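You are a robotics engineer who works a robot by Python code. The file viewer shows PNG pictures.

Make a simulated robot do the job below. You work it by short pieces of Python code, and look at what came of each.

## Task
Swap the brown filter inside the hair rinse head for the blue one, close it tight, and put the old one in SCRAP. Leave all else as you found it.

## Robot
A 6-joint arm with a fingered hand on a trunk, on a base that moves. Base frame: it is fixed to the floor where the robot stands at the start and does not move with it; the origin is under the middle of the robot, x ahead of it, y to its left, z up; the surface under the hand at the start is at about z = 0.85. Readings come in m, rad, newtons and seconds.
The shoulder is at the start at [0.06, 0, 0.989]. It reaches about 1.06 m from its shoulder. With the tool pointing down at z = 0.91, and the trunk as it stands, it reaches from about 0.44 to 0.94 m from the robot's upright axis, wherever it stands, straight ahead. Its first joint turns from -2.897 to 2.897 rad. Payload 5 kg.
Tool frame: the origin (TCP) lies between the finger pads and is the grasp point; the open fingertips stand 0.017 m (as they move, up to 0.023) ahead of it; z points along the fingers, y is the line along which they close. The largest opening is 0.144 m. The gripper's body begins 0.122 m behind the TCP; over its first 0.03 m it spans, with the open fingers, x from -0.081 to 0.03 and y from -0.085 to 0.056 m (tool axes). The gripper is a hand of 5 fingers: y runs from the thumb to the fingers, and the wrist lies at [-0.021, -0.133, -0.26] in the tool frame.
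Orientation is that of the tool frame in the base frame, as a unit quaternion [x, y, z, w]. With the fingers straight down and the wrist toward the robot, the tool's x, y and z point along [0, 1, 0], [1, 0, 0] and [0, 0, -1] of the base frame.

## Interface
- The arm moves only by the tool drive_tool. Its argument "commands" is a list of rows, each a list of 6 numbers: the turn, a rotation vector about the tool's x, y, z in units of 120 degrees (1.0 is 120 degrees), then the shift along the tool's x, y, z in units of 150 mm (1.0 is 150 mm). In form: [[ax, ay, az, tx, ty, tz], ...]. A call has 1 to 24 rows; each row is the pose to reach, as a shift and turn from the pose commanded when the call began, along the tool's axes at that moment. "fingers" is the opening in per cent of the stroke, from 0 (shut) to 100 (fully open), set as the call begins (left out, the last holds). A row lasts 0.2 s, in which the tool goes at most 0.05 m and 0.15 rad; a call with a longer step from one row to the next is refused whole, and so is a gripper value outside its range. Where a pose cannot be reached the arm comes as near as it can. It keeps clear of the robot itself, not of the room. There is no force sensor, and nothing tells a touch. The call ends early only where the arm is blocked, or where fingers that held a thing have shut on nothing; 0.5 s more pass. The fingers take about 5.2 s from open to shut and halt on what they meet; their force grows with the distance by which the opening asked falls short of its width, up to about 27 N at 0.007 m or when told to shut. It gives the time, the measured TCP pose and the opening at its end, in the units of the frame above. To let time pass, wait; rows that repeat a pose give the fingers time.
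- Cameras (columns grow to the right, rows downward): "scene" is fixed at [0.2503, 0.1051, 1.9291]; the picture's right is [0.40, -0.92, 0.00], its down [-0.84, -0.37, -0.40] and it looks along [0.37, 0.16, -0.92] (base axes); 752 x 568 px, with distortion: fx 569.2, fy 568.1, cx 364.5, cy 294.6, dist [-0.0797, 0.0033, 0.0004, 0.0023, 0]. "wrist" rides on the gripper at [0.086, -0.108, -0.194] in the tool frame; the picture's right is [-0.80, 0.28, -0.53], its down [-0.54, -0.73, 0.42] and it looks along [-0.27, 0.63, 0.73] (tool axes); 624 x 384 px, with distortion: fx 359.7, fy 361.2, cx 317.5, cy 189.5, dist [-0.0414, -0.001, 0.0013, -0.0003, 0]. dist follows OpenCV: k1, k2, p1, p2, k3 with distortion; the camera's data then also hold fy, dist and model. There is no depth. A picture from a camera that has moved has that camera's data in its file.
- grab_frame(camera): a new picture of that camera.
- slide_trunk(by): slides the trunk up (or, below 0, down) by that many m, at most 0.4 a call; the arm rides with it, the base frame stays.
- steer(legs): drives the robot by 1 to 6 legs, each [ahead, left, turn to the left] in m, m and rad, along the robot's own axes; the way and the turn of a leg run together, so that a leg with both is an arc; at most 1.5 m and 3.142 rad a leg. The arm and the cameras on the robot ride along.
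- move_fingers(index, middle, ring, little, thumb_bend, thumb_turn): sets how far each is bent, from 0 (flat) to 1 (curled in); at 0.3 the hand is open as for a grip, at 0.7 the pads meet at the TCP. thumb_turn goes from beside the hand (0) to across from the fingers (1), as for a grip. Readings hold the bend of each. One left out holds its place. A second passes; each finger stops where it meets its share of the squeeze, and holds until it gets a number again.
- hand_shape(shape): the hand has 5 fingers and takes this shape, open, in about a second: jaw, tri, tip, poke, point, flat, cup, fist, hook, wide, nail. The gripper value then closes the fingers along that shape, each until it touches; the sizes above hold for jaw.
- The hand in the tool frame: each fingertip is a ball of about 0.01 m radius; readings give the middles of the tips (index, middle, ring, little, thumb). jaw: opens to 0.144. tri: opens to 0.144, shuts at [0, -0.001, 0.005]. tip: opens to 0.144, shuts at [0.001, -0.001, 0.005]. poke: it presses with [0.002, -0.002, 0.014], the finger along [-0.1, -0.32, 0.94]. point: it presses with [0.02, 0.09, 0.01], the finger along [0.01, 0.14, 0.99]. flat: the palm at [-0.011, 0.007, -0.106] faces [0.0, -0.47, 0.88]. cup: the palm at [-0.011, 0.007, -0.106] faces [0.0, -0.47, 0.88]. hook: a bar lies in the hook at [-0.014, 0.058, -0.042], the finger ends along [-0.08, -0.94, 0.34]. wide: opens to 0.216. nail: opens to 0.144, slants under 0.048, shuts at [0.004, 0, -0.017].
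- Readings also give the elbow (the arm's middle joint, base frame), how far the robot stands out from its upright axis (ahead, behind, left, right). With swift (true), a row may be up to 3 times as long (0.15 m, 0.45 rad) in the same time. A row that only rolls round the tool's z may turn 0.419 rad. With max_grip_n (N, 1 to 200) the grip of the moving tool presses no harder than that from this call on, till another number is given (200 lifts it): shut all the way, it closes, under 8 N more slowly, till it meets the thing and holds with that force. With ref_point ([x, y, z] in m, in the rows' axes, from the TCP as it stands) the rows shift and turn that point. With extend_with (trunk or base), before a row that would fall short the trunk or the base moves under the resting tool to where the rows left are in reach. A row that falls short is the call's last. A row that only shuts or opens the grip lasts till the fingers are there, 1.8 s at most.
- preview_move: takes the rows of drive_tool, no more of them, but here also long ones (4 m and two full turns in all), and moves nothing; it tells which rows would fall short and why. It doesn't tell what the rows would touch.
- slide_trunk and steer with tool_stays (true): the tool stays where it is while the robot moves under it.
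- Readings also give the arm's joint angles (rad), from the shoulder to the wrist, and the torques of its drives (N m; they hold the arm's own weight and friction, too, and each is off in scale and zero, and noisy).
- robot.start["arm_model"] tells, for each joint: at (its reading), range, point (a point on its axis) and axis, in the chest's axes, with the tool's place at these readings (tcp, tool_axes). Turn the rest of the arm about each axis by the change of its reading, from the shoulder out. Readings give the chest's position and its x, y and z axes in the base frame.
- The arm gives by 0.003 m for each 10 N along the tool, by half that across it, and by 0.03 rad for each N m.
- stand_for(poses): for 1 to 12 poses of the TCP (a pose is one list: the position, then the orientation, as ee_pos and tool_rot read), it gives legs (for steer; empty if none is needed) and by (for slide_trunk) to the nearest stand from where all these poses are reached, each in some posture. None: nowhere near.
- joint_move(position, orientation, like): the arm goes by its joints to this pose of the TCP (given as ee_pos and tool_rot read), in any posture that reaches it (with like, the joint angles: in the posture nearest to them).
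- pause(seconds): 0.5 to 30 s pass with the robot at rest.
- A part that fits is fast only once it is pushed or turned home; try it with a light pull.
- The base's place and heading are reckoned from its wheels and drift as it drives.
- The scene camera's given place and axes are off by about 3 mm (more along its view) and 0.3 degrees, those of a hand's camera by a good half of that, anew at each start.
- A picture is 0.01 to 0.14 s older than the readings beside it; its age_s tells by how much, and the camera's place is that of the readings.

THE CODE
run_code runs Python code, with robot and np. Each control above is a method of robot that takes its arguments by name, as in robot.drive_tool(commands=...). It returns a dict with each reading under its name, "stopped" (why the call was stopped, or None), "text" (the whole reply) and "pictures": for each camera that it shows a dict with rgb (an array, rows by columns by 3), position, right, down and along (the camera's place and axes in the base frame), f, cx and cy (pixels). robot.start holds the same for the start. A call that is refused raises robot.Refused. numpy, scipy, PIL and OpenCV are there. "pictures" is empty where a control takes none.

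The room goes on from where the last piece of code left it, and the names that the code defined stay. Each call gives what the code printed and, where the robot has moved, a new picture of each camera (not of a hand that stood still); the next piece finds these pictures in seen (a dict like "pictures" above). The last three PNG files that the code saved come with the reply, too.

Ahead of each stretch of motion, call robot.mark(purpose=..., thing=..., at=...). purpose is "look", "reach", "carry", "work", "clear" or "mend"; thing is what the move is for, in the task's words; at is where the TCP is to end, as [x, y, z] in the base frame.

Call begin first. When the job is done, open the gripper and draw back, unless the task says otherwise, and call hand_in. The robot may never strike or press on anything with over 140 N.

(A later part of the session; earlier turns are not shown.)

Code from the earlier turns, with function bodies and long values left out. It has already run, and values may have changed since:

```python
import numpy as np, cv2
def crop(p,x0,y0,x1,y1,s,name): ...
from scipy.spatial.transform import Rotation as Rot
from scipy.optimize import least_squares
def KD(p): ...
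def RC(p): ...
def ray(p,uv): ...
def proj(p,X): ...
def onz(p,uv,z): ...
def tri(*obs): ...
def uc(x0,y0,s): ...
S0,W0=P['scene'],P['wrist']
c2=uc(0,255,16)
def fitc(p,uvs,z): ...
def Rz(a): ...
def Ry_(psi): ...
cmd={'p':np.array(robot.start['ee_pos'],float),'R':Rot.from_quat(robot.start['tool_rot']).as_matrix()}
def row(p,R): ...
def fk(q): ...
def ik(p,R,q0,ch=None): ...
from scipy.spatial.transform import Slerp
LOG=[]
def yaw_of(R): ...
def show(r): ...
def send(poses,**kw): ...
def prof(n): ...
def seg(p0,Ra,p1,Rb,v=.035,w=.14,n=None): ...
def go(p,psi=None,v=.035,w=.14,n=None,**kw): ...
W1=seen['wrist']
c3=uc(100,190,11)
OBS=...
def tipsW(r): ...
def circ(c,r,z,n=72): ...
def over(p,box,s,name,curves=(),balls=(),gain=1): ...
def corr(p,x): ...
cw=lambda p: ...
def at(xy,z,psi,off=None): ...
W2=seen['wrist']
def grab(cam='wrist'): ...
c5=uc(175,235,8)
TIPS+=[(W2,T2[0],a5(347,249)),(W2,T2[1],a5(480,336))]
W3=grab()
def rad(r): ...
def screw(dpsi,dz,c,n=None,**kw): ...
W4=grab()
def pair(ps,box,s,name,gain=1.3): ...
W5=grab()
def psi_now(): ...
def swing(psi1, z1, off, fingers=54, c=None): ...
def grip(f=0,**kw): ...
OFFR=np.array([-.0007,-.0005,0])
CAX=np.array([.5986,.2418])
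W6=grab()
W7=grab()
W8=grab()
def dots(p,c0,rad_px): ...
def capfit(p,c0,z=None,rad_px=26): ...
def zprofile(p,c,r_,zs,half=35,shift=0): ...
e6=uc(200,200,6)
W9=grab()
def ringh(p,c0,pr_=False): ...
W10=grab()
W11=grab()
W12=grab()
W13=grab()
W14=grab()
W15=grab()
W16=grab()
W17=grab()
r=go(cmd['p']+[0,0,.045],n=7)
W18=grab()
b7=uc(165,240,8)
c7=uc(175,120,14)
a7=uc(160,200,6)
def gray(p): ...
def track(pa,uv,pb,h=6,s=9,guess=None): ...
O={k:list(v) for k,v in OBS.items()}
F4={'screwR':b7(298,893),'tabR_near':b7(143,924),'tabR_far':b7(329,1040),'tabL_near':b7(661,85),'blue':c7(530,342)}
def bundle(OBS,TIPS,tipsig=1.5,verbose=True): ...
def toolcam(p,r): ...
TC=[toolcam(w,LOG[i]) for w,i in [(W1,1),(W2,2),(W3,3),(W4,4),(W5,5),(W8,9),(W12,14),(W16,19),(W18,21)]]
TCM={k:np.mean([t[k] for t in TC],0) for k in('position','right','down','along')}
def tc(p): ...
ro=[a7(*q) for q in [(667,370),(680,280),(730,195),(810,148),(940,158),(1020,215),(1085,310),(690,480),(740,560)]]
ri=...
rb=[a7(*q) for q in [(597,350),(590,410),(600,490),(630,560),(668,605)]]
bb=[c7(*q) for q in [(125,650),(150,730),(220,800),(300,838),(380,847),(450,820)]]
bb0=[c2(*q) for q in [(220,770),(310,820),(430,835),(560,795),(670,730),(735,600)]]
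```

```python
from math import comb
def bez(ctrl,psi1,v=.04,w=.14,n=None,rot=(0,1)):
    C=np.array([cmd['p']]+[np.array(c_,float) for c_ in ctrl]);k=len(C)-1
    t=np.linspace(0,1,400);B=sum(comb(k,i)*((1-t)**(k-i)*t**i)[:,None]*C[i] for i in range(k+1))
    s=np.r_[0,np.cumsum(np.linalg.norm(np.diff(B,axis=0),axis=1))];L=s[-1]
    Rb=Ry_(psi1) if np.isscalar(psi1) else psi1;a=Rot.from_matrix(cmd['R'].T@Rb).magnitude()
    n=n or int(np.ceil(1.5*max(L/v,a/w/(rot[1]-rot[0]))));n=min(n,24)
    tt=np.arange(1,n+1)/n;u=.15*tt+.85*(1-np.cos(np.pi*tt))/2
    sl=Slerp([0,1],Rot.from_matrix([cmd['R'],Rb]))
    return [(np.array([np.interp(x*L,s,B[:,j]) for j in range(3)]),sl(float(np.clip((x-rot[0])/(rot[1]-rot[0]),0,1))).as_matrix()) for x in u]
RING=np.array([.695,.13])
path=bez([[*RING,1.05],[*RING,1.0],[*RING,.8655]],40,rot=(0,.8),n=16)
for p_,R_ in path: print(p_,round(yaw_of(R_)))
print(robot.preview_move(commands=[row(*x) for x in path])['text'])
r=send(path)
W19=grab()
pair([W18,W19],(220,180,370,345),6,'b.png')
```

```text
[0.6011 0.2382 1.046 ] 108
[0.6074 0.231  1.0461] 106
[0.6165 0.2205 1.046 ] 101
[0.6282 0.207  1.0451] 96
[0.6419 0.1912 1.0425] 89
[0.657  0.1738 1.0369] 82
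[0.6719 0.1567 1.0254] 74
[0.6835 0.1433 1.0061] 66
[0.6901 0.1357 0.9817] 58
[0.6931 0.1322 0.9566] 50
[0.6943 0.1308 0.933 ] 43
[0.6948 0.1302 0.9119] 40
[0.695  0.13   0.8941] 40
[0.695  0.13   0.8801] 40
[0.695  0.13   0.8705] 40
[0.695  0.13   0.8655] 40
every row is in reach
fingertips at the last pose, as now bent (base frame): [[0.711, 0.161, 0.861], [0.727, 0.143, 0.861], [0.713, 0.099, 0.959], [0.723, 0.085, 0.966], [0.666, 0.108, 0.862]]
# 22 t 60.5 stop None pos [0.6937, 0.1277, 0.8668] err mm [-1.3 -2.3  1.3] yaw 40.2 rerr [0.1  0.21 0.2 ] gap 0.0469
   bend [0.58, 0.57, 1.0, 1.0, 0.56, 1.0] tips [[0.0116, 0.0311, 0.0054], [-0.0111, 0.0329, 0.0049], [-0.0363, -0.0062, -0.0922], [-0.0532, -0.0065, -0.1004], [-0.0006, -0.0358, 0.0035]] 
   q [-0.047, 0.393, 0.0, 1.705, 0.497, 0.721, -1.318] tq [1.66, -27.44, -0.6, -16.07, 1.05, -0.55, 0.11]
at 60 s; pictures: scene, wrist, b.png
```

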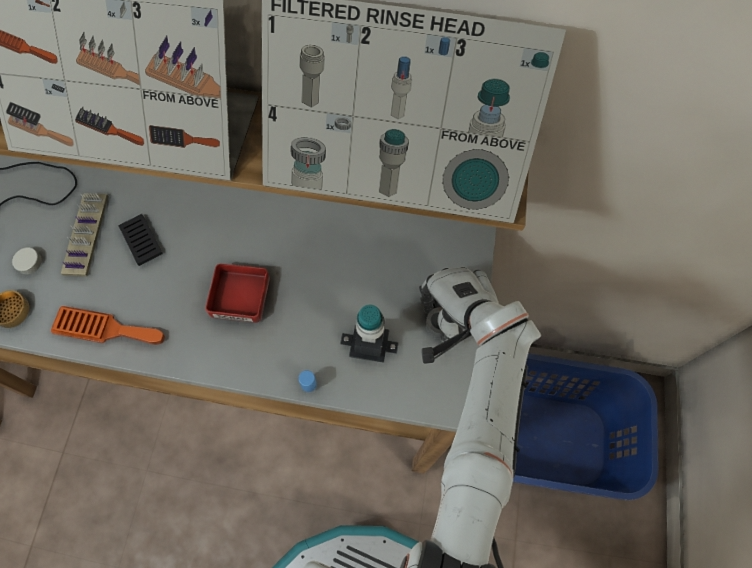

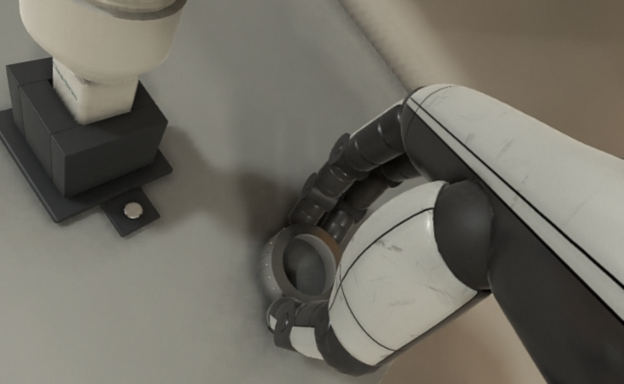

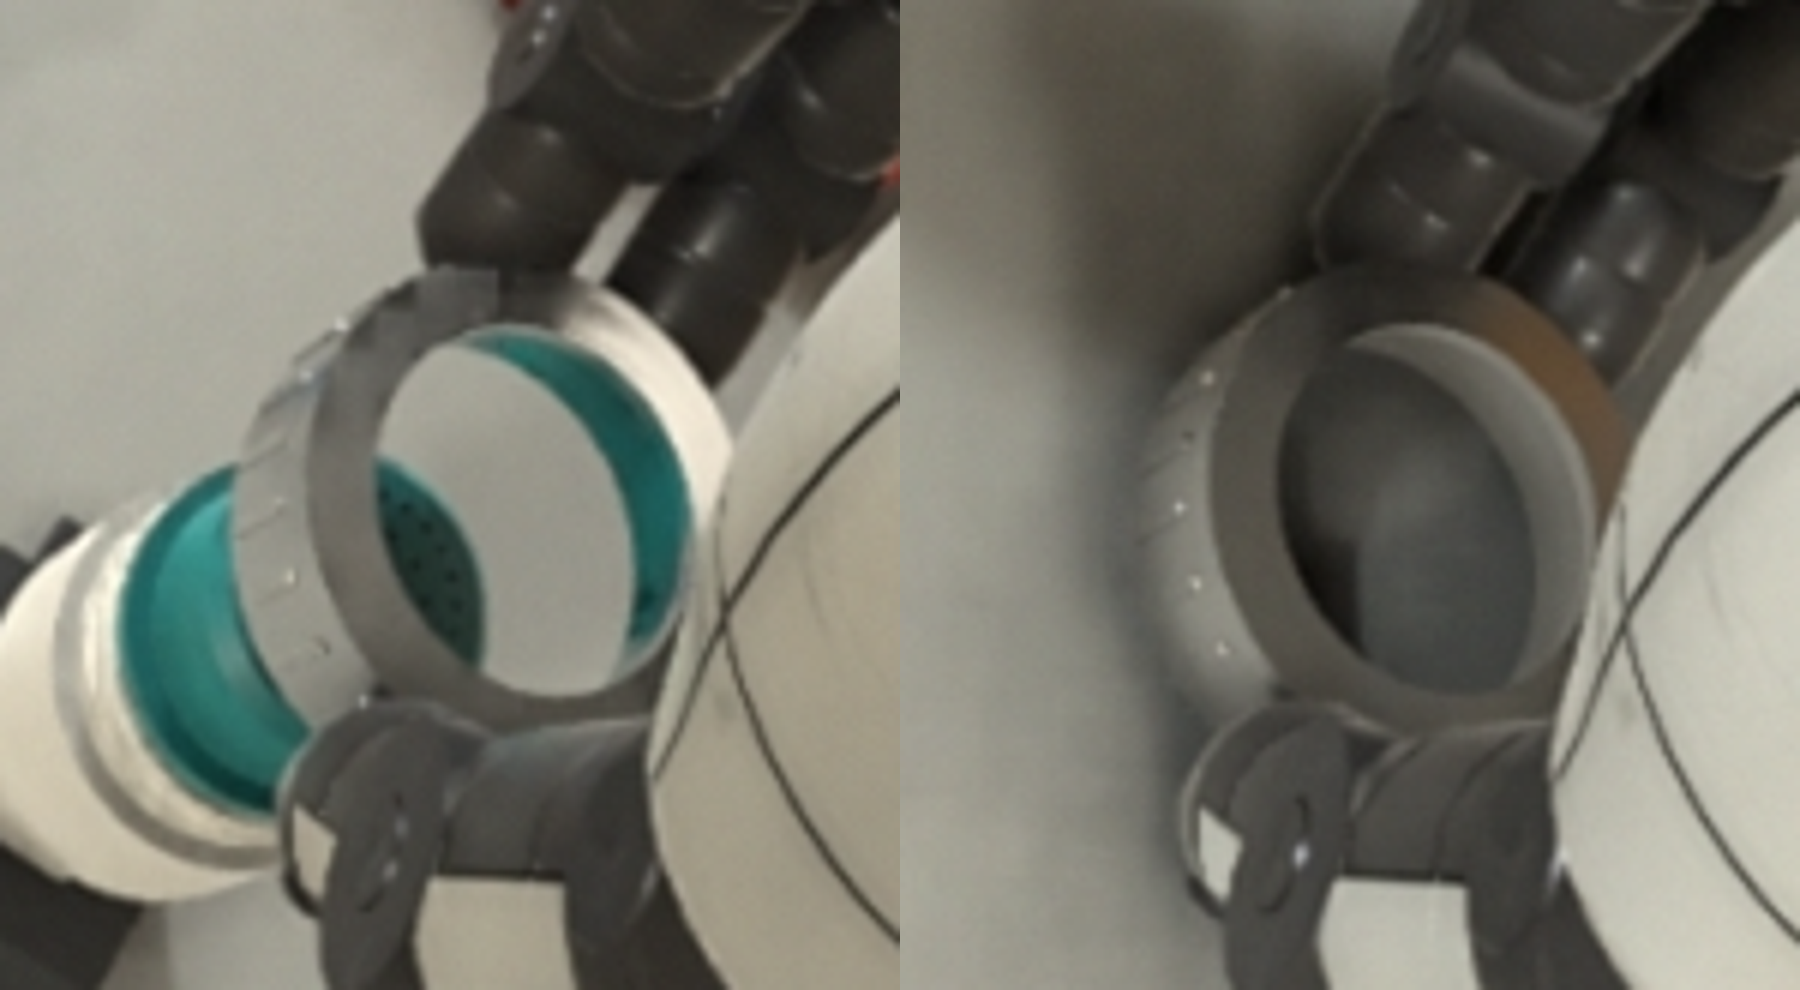

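```python
PRING=(cmd['p'].copy(),cmd['R'].copy())
robot.mark(purpose='clear',thing='ring of the hair rinse head',at=[.695,.13,.866])
r=grip(52);W20=grab()
pair([W19,W20],(220,180,370,345),6,'b.png')
AX=np.array([.5977,.2412])
BIAS=np.array([.0007,.0002,-.0009])   # command minus reached
p,R=at(AX+BIAS[:2],1.003+BIAS[2],75,np.array([-.0005,-.0005,0]))
robot.mark(purpose='reach',thing='teal spray cap of the hair rinse head',at=list(map(float,p)))
path=bez([[*RING,1.05],[*RING,1.11],[p[0],p[1],1.11],[p[0],p[1],1.08],p],75,rot=(.25,.9),n=18)
for p_,R_ in path: print(p_,round(yaw_of(R_)))
```

```text
# 23 t 62.8 stop None pos [0.6938, 0.1276, 0.8666] err mm [-1.2 -2.4  1.1] yaw 40.2 rerr [0.1  0.21 0.2 ] gap 0.0666
   bend [0.52, 0.51, 0.96, 0.97, 0.51, 1.0] tips [[0.012, 0.043, 0.0052], [-0.0128, 0.0448, 0.0048], [-0.034, -0.0108, -0.0805], [-0.0507, -0.0131, -0.0897], [-0.0003, -0.0417, 0.0038]] 
   q [-0.045, 0.394, 0.0, 1.705, 0.503, 0.719, -1.323] tq [0.67, -26.78, -0.7, -15.72, 1.2, -0.35, 0.09]
[0.695  0.13   0.8712] 40
[0.695  0.13   0.8818] 40
[0.695  0.13   0.8971] 40
[0.6948 0.1302 0.9166] 40
[0.6944 0.1307 0.94  ] 40
[0.6932 0.1321 0.9665] 41
[0.6907 0.135  0.9953] 45
[0.6856 0.1408 1.025 ] 49
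[0.6762 0.1517 1.0531] 53
[0.6614 0.1688 1.075 ] 58
[0.6428 0.1903 1.0861] 62
[0.624  0.2121 1.0853] 66
[0.6089 0.2295 1.0727] 70
[0.6011 0.2384 1.0528] 73
[0.5987 0.2413 1.0336] 75
[0.5981 0.2419 1.0184] 75
[0.598  0.242  1.0078] 75
[0.598  0.242  1.0021] 75
at 63 s; pictures: scene, wrist, b.png
```

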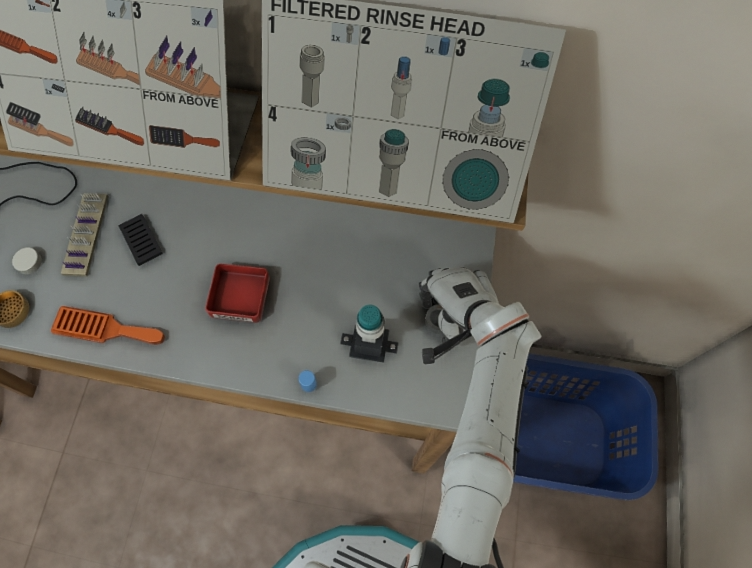

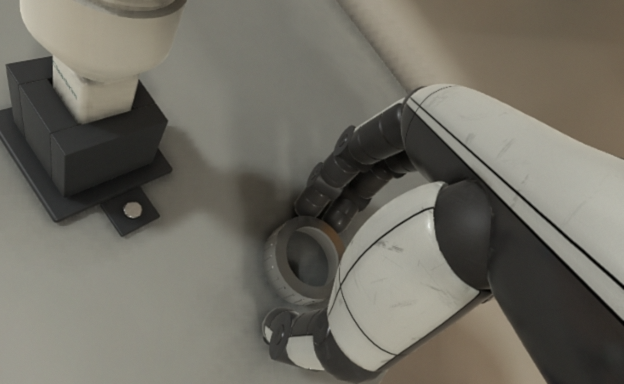

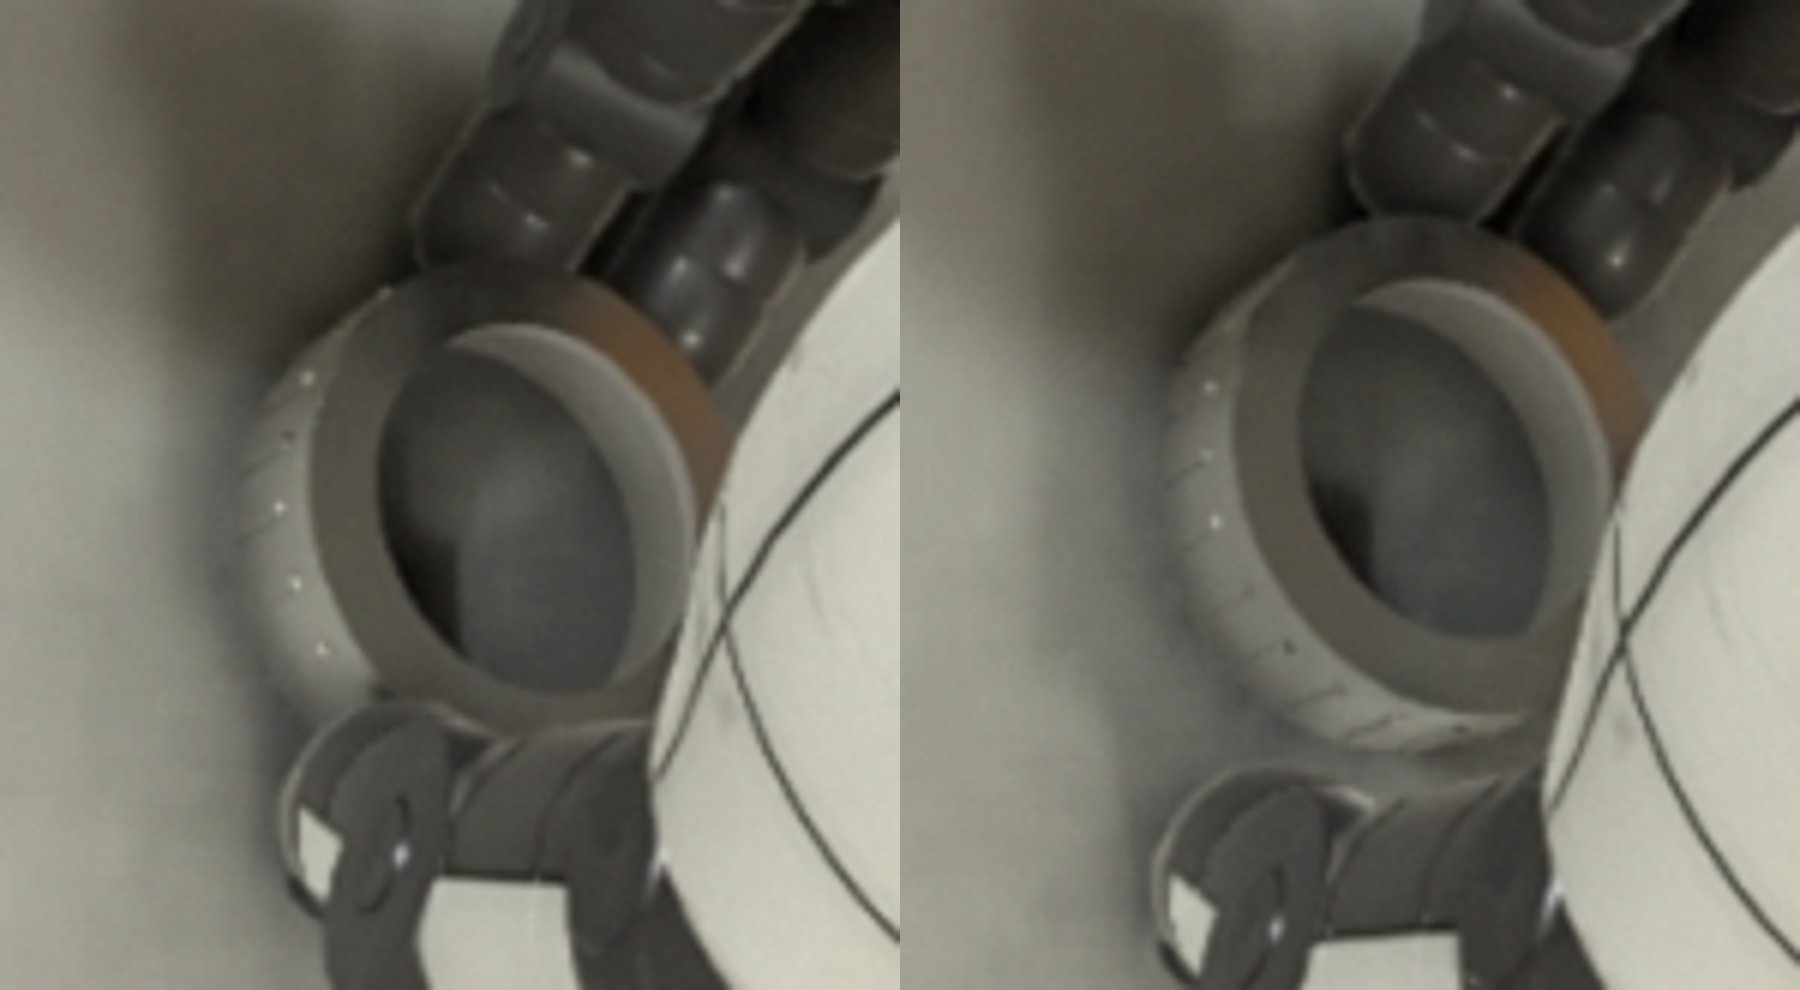

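```python
r=send(path,fingers=54)
W21=grab()
Cc,_=ringh(W21,(300,268))
print(capfit(W21,(300,268))[3])
over(cw(W21),(220,170,400,370),5,'a.png',curves=[circ(AX,.0135,1.0075),circ(AX,.019,1.004),circ(AX,.019,.988)],balls=tipsW(r),gain=1.3)
crop(grab('scene'),320,270,480,380,7,'b.png')
```

```text
# 24 t 67.0 stop None pos [0.5965, 0.2417, 1.0015] err mm [-1.5 -0.3 -0.6] yaw 74.94 rerr [ 0.26  0.2  -0.06] gap 0.0769
   bend [0.48, 0.48, 0.95, 0.96, 0.48, 1.0] tips [[0.0127, 0.0492, 0.0063], [-0.0122, 0.0493, 0.0059], [-0.0345, -0.0106, -0.0788], [-0.0521, -0.0105, -0.088], [-0.0001, -0.05, 0.0042]] 
   q [-0.199, 0.25, 0.0, 1.562, 0.29, 1.306, -1.71] tq [0.72, -26.67, -0.46, -17.45, 2.19, 0.5, 0.12]
cap [0.594  0.2383 1.0003] r [ 5.814   8.211  12.9763] phase 8.1 22 uv [301.683  266.5915] ring top below cap top mm -13.2
22
at 67 s; pictures: scene, wrist, a.png, b.png
```

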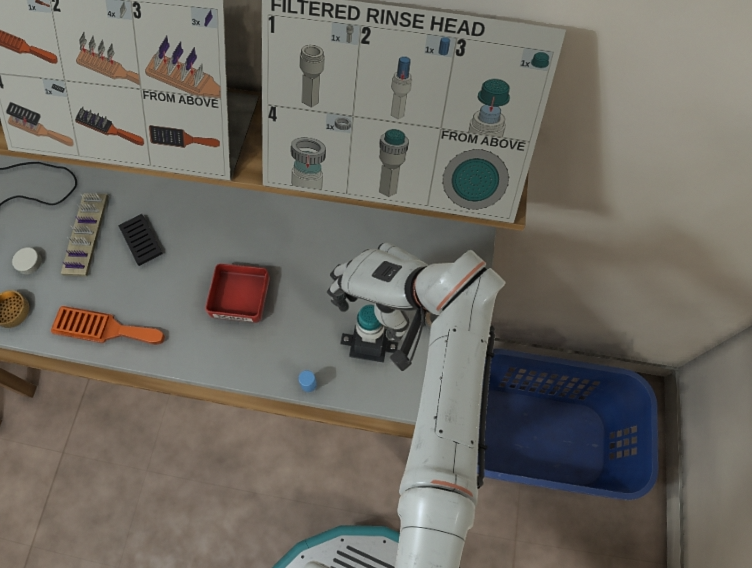

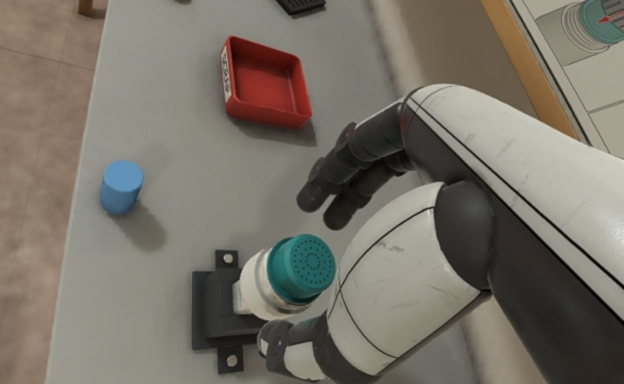

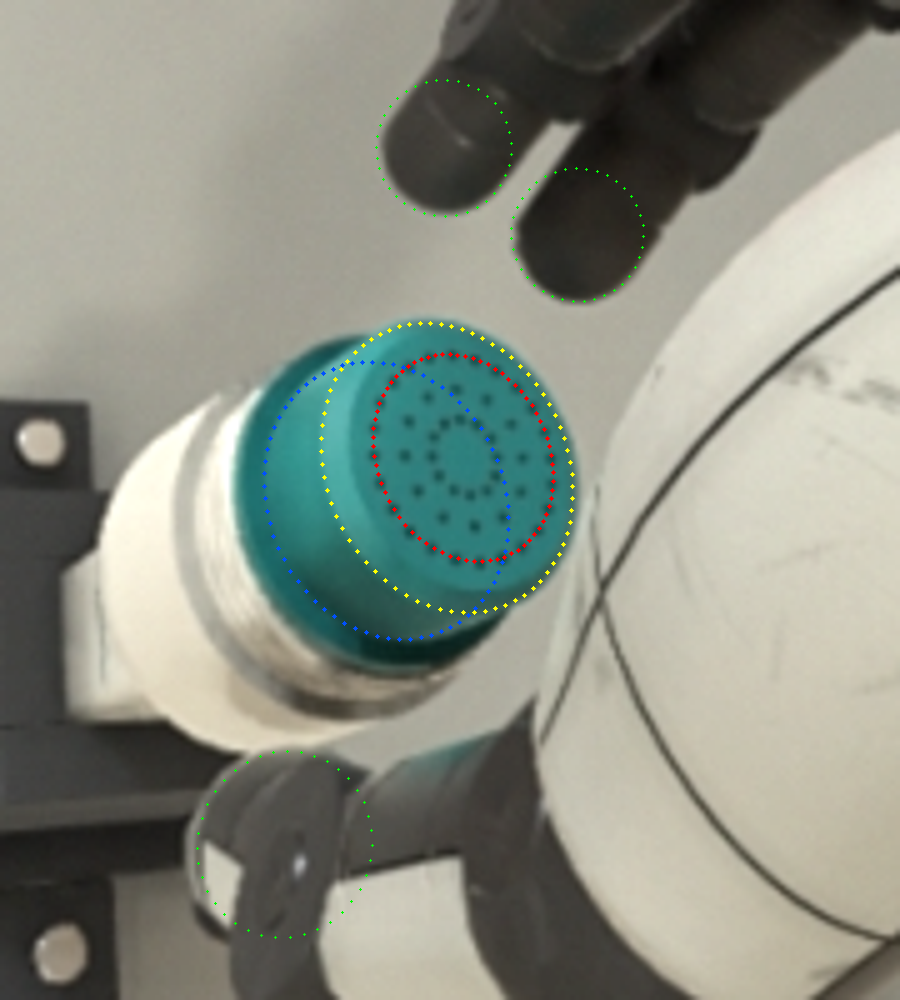

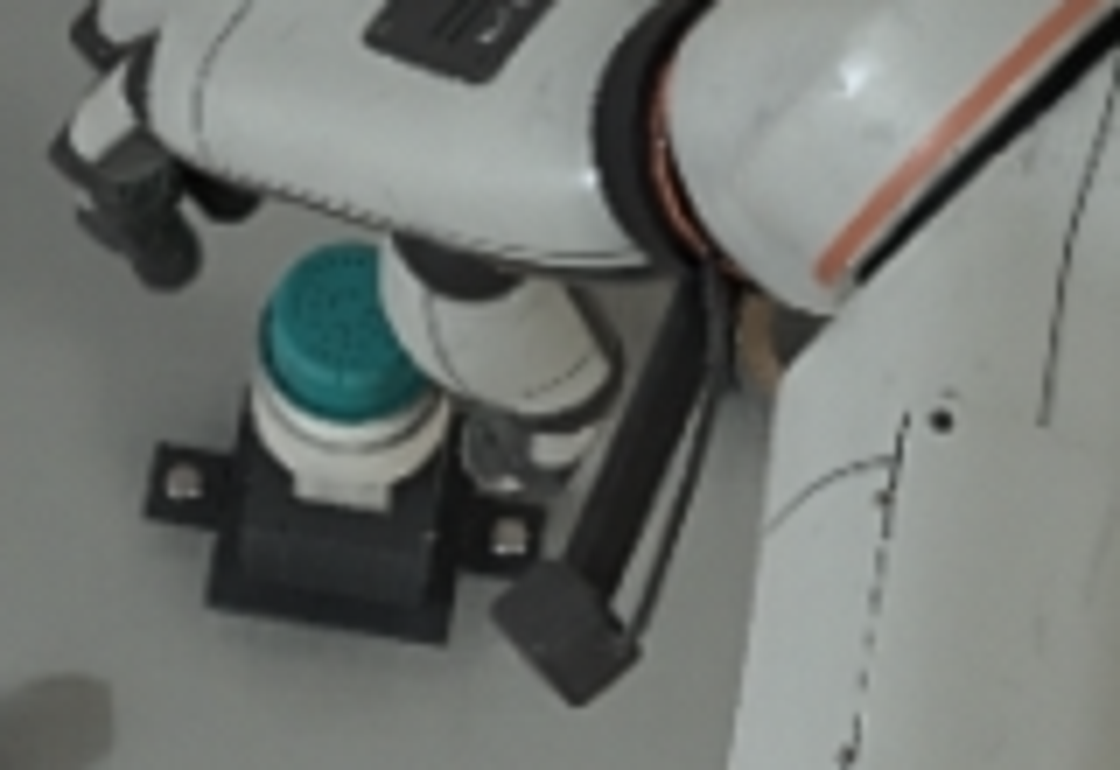

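```python
r=grip(0,max_grip_n=8);W22=grab();rad(r)
PCAP0=(cmd['p'].copy(),cmd['R'].copy())
if r['finger_gap']<.04:
    robot.mark(purpose='carry',thing='teal spray cap of the hair rinse head',at=[.585,.10,.868])
    r=go(cmd['p']+[0,0,.045],n=6);W23=grab()
    pair([W22,W23],(200,200,350,345),6,'b.png')
```

```text
# 25 t 69.5 stop None pos [0.5966, 0.2412, 1.0025] err mm [-1.4 -0.8  0.4] yaw 74.94 rerr [ 0.36  0.07 -0.06] gap 0.0307
   bend [0.63, 0.63, 0.98, 0.99, 0.59, 1.0] tips [[0.0116, 0.0218, 0.0064], [-0.0117, 0.0229, 0.0064], [-0.0356, -0.0093, -0.0854], [-0.0507, -0.0101, -0.0941], [0.0002, -0.031, 0.0036]] 
   q [-0.197, 0.25, 0.0, 1.562, 0.29, 1.304, -1.71] tq [0.87, -24.99, -0.47, -17.69, 1.95, 0.41, 0.18]
tip r [0.025  0.025  0.0313] z [0.9963 0.9962 0.9987] ang [ 105.4113   49.8187 -107.3911]
# 26 t 71.0 stop None pos [0.5982, 0.2425, 1.0481] err mm [0.2 0.5 1. ] yaw 74.94 rerr [ 0.24  0.08 -0.06] gap 0.0297
   bend [0.63, 0.63, 1.0, 1.0, 0.59, 1.0] tips [[0.0134, 0.0224, 0.0064], [-0.0117, 0.0229, 0.0064], [-0.0345, -0.0053, -0.0929], [-0.054, -0.0065, -0.1003], [0.0005, -0.0298, 0.004]] 
   q [-0.199, 0.243, 0.0, 1.459, 0.222, 1.414, -1.677] tq [-0.14, -25.4, -0.53, -17.77, 2.13, 0.4, 0.25]
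at 71 s; pictures: scene, wrist, b.png
```

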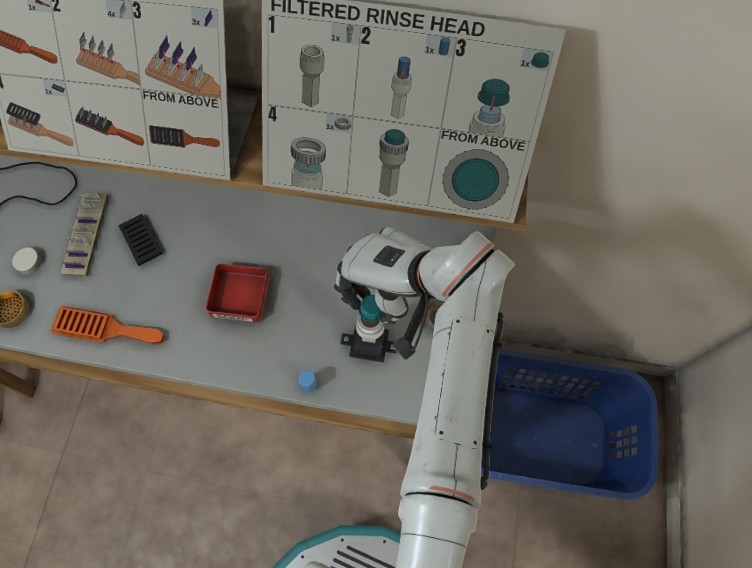

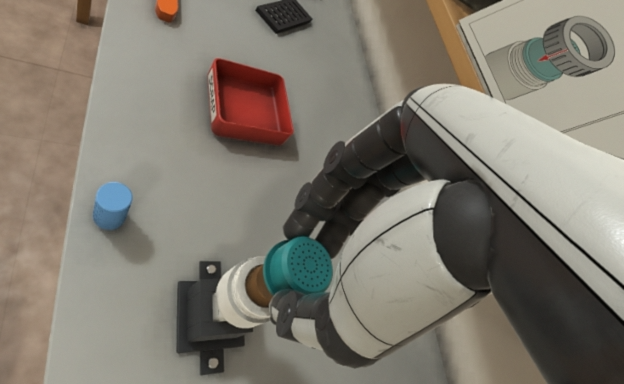

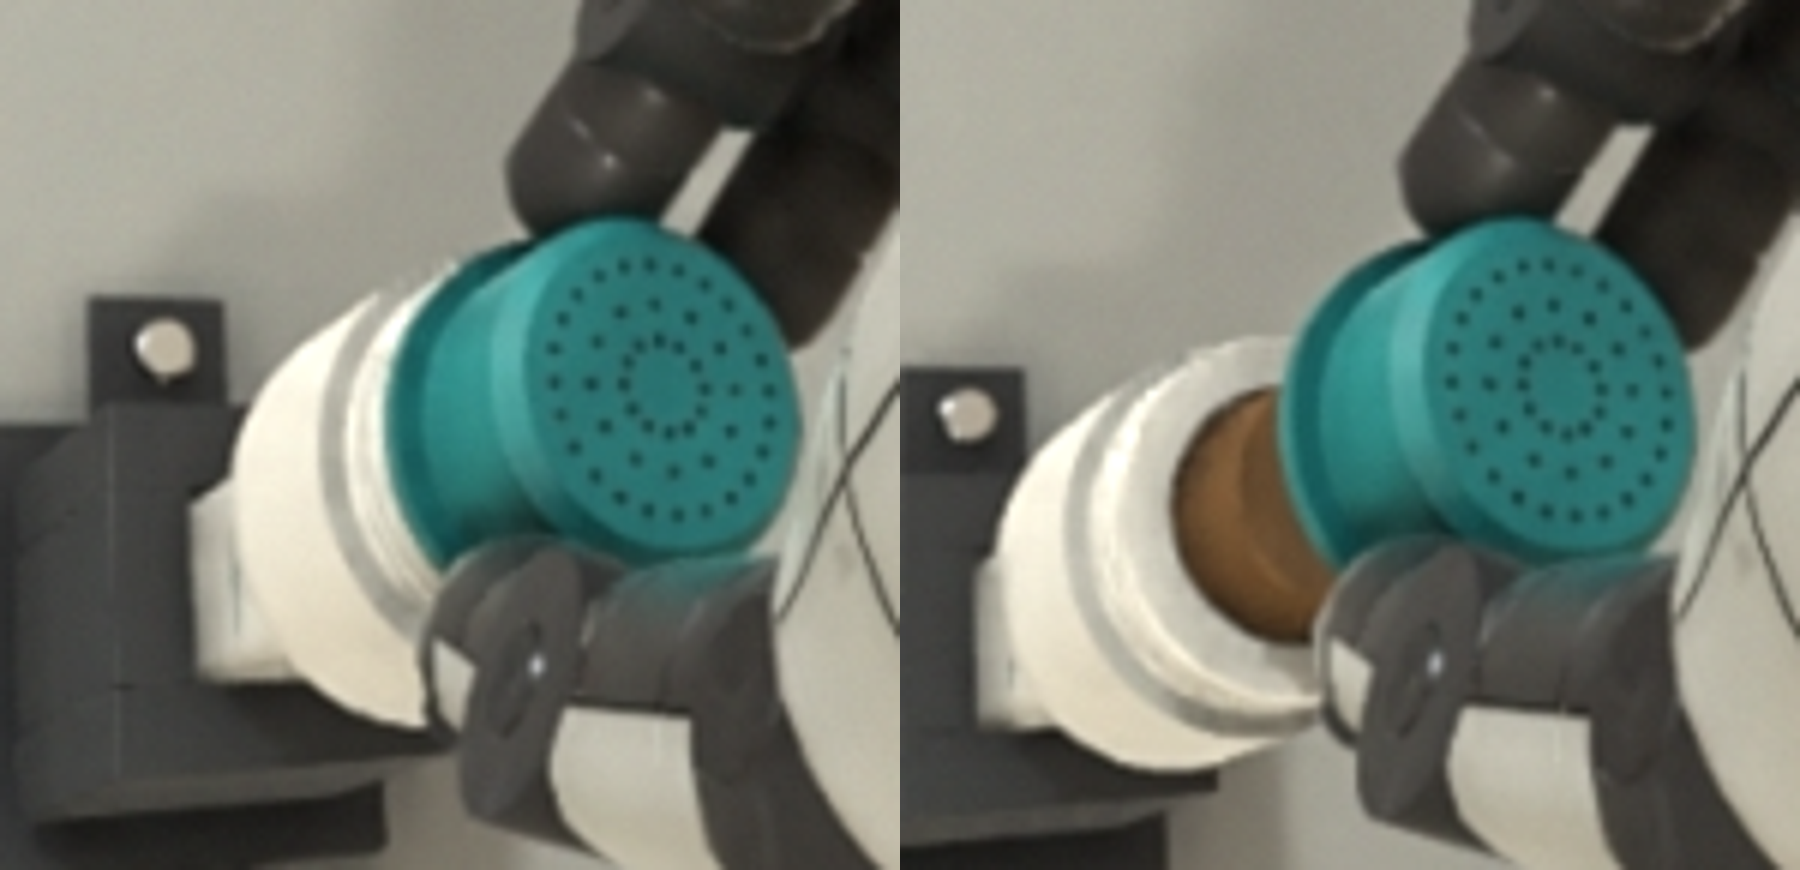

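```python
def fitz(p,uvs,c,r0=None,z0=.98):
    # height (and radius) of a circle on a known axis
    def f(x):
        X=np.array([onz(p,uv,x[0])[:2] for uv in uvs]);return np.linalg.norm(X-c,axis=1)-(x[1] if r0 is None else r0)
    s=least_squares(f,[z0,.02],x_scale=1e-3);return s.x,np.std(s.fun)
E=lambda L:[e6(u-900,v) for u,v in L]
bore=E([(1275,387),(1225,403),(1187,445),(1172,500),(1183,565),(1220,618),(1270,644),(1310,647)])
ftop=E([(1262,395),(1245,440),(1245,500),(1265,555),(1300,595)])
neck=E([(1280,337),(1215,345),(1150,390),(1115,460),(1112,540),(1140,620),(1200,675),(1280,700)])
shoul=E([(1125,390),(1080,440),(1062,520),(1078,600),(1125,675),(1200,725),(1270,738)])
q=cw(W23)
print('bore',fitz(q,bore,AX),fitc(q,bore,.984));print('ftop',fitz(q,ftop,AX,.015));print('neck',fitz(q,neck,AX),fitc(q,neck,.984));print('shoulder',fitz(q,shoul,AX))
C,_=ringh(W23,e6(663,388));uvc=capfit(W23,e6(663,388))[4]
fl=E([(1430,236),(1370,252),(1315,300),(1285,360),(1279,430),(1295,510),(1330,570)])
print('flange',fitz(q,fl,C[:2],z0=1.03),C)
print('cap in tool',onz(tc(W23),uvc,-.005))
for z in (.016,.018,.02): print(z,fitc(tc(W23),fl,z))
crop(W21,210,25,325,140,9,'a.png')
for uv in [(229,37),(297,57),(312,117),(226,100)]: print(onz(cw(W21),uv,.89))
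```

```text
bore (array([0.9868, 0.0173]), np.float64(0.0005645332838785381)) (array([0.5978, 0.2424]), np.float64(0.016903455826128923), np.float64(4.1417175162601234e-05))
ftop (array([1.002, 0.02 ]), np.float64(0.0006262019864892768))
neck (array([0.9855, 0.0246]), np.float64(0.0009786350191080717)) (array([0.596 , 0.2422]), np.float64(0.023491744331517222), np.float64(0.0001358429452257422))
shoulder (array([0.9747, 0.0266]), np.float64(0.0009969754845923985))
cap [0.6219 0.2586 1.0096] r [ 6.186  8.9   13.6  ] phase 0.0 12 uv [309.8601 264.1187] ring top below cap top mm -17.3
flange (array([0.985, 0.029]), np.float64(9.224684255313734e-05)) [0.6219 0.2586 1.0096]
cap in tool [-0.0006 -0.0026 -0.005 ]
0.016 (array([-0.0011, -0.0022]), np.float64(0.023739414248511642), np.float64(6.137899868200653e-05))
0.018 (array([-0.0019, -0.0012]), np.float64(0.02396451046137814), np.float64(6.196099198682041e-05))
0.02 (array([-0.0027, -0.0002]), np.float64(0.024189606674244617), np.float64(6.25429852916359e-05))
[0.519  0.5528 0.89  ]
[0.6148 0.5851 0.89  ]
[0.6482 0.4874 0.89  ]
[0.5373 0.4507 0.89  ]
at 71 s; pictures: a.png
```

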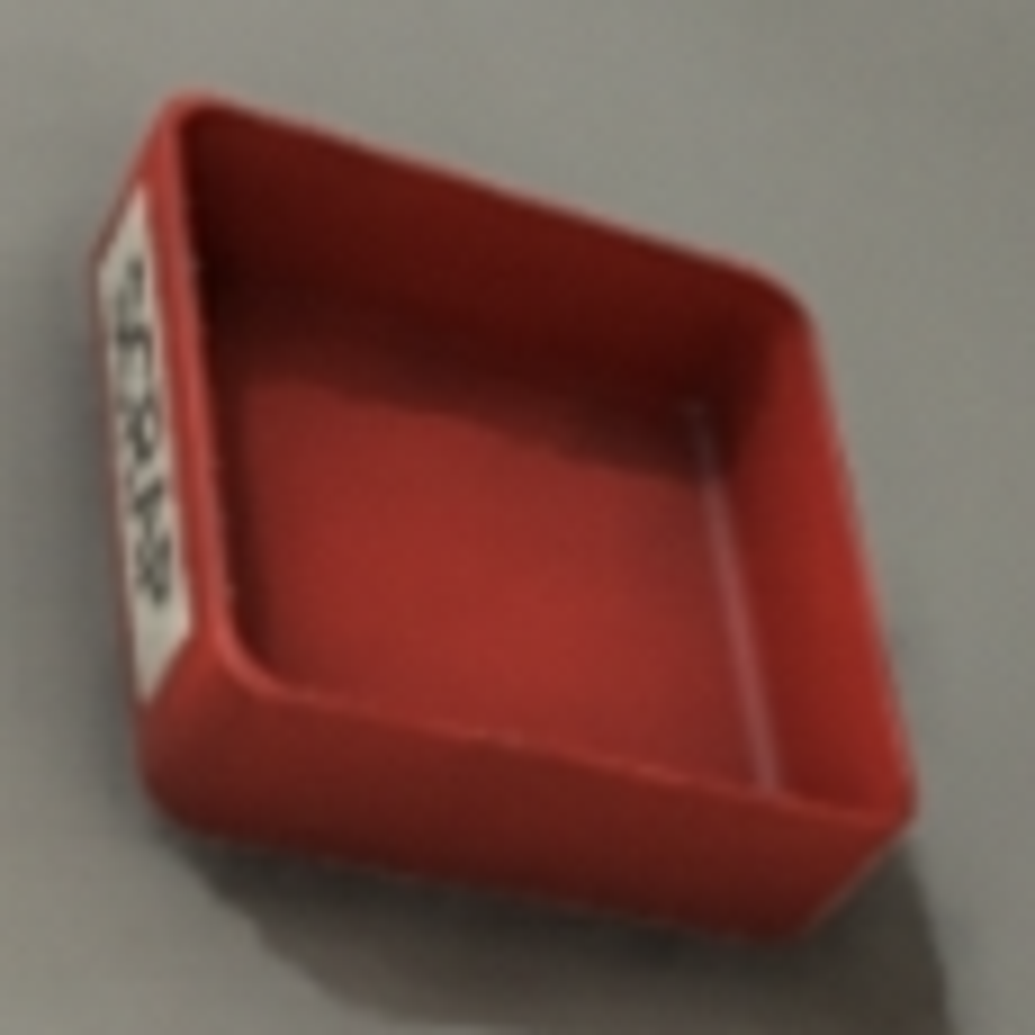

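```python
CAP=np.array([.585,.095])
path=bez([[*CAP,1.055],[*CAP,1.0],[*CAP,.8665]],35,rot=(0,.7),n=15)
for p_,R_ in path: print(p_,round(yaw_of(R_)))
r=send(path);W24=grab()
PCAP=(cmd['p'].copy(),cmd['R'].copy())
if not r['stopped']:
    robot.mark(purpose='clear',thing='teal spray cap of the hair rinse head',at=[.585,.095,.867])
    r=grip(42);W25=grab()
    pair([W24,W25],(220,180,370,345),6,'b.png')
```

```text
[0.5976 0.2365 1.0474] 74
[0.5966 0.2258 1.0477] 72
[0.5952 0.2102 1.0478] 69
[0.5935 0.1904 1.0468] 65
[0.5914 0.1672 1.0436] 60
[0.5892 0.1425 1.0355] 55
[0.5872 0.1203 1.0191] 49
[0.586  0.1061 0.9948] 44
[0.5854 0.0993 0.9679] 38
[0.5851 0.0965 0.9418] 35
[0.585  0.0954 0.9184] 35
[0.585  0.0951 0.8984] 35
[0.585  0.095  0.8828] 35
[0.585 0.095 0.872] 35
[0.585  0.095  0.8665] 35
# 27 t 75.2 stop None pos [0.5844, 0.0954, 0.8675] err mm [-0.6  0.4  1. ] yaw 35.23 rerr [-0.1   0.05  0.23] gap 0.0297
   bend [0.63, 0.63, 1.0, 1.0, 0.59, 1.0] tips [[0.0134, 0.0224, 0.0064], [-0.0127, 0.0223, 0.0059], [-0.0345, -0.0053, -0.0929], [-0.054, -0.0065, -0.1003], [0.0011, -0.0315, 0.0036]] 
   q [-0.002, 0.096, 0.0, 2.103, 0.611, 0.604, -1.361] tq [0.27, -19.74, -0.08, -15.63, 1.21, -0.34, 0.17]
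# 28 t 77.3 stop None pos [0.5846, 0.0957, 0.8672] err mm [-0.4  0.7  0.7] yaw 35.23 rerr [-0.1   0.05  0.23] gap 0.0586
   bend [0.53, 0.54, 0.96, 0.97, 0.55, 1.0] tips [[0.012, 0.0401, 0.0049], [-0.0122, 0.0398, 0.0046], [-0.0348, -0.011, -0.0807], [-0.0516, -0.012, -0.0901], [-0.0009, -0.0376, 0.0039]] 
   q [-0.002, 0.096, 0.0, 2.103, 0.614, 0.604, -1.363] tq [1.25, -20.23, -0.74, -15.31, 1.05, -0.21, 0.09]
at 77 s; pictures: scene, wrist, b.png
```

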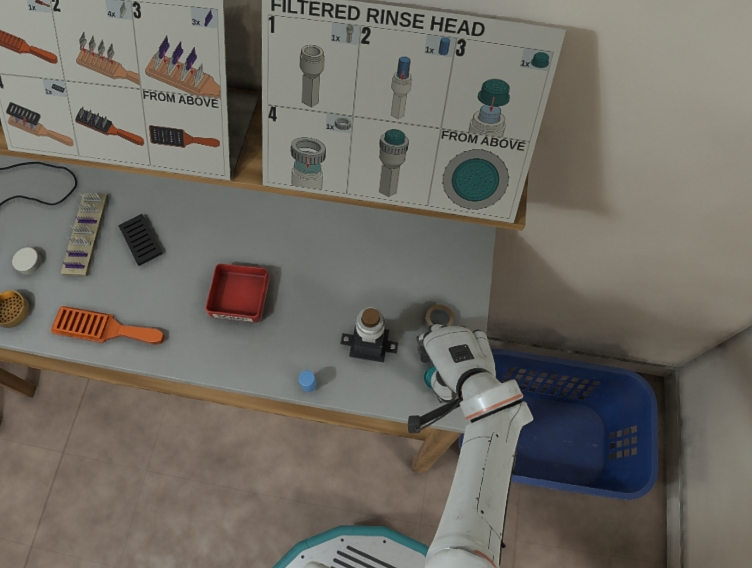

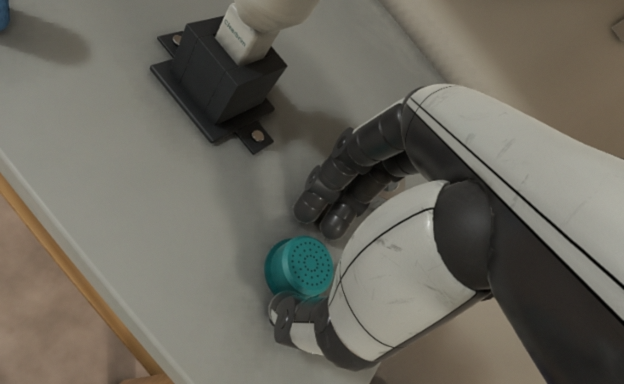

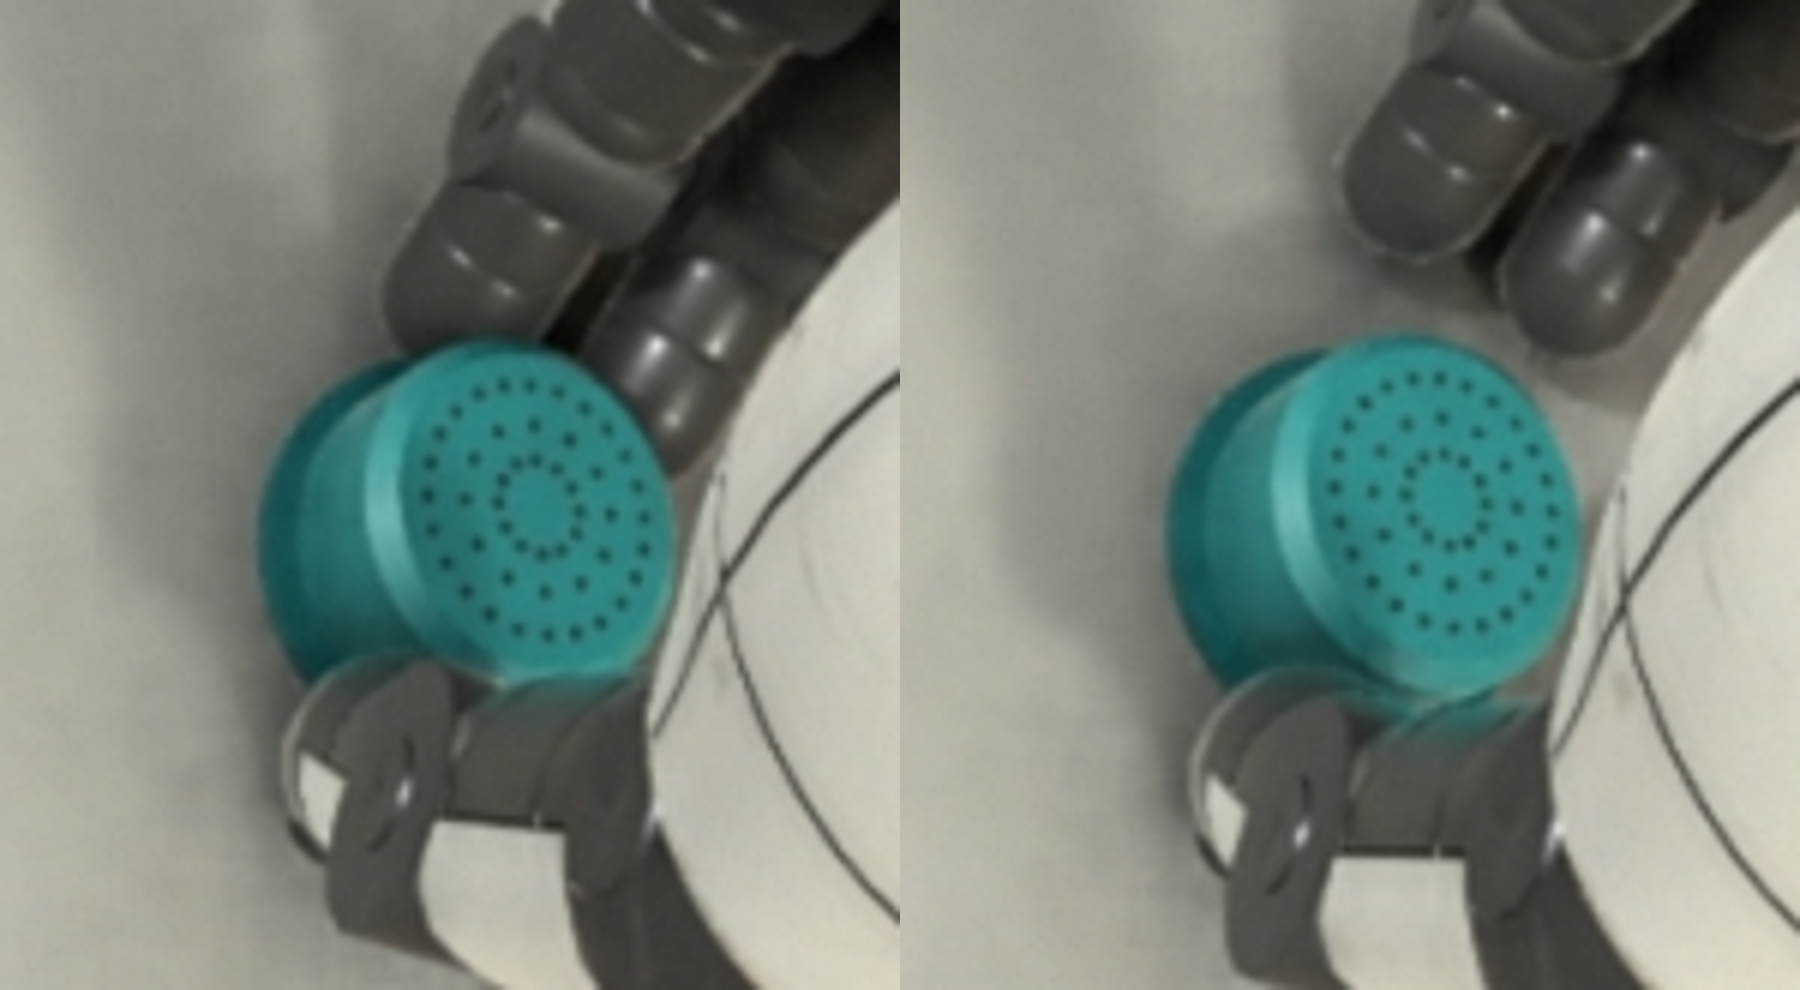

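```python
OFFS=np.array([-.0005,-.002,0])
p,R=at(AX+BIAS[:2],1.001,75,OFFS)
robot.mark(purpose='reach',thing='brown filter',at=list(map(float,p)))
path=bez([[*CAP,1.04],[*CAP,1.09],[p[0],p[1],1.09],[p[0],p[1],1.07],p],75,rot=(.25,.9),n=17)
for p_,R_ in path: print(p_,round(yaw_of(R_)))
r=send(path,fingers=44);W26=grab()
over(cw(W26),(220,170,400,370),5,'a.png',curves=[circ(AX,.015,1.001),circ(AX,.0168,.985),circ(AX,.0235,.985)],balls=tipsW(r),gain=1.1)
crop(W26,235,215,345,335,9,'b.png')
```

```text
[0.585  0.095  0.8723] 35
[0.585  0.095  0.8831] 35
[0.585  0.0951 0.8989] 35
[0.585  0.0954 0.919 ] 35
[0.5851 0.0964 0.943 ] 35
[0.5853 0.0988 0.97  ] 37
[0.5858 0.1043 0.9989] 42
[0.5869 0.1155 1.0275] 48
[0.5886 0.135  1.0518] 53
[0.591  0.1616 1.067 ] 58
[0.5936 0.1904 1.072 ] 63
[0.596  0.2167 1.067 ] 68
[0.5977 0.235  1.0521] 72
[0.5983 0.2418 1.0333] 75
[0.5984 0.2433 1.0176] 75
[0.5984 0.2435 1.0068] 75
[0.5984 0.2435 1.001 ] 75
# 29 t 81.7 stop None pos [0.5969, 0.2457, 1.0022] err mm [-1.5  2.2  1.2] yaw 74.83 rerr [ 0.36  0.07 -0.17] gap 0.0636
   bend [0.52, 0.52, 0.95, 0.96, 0.52, 1.0] tips [[0.0117, 0.0425, 0.0054], [-0.0126, 0.0411, 0.0051], [-0.0347, -0.0102, -0.0777], [-0.052, -0.0115, -0.0886], [-0.0003, -0.0437, 0.004]] 
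   q [-0.204, 0.248, 0.0, 1.564, 0.291, 1.297, -1.702] tq [0.45, -25.49, -0.11, -17.28, 2.26, 0.43, 0.16]
at 82 s; pictures: scene, wrist, a.png, b.png
```

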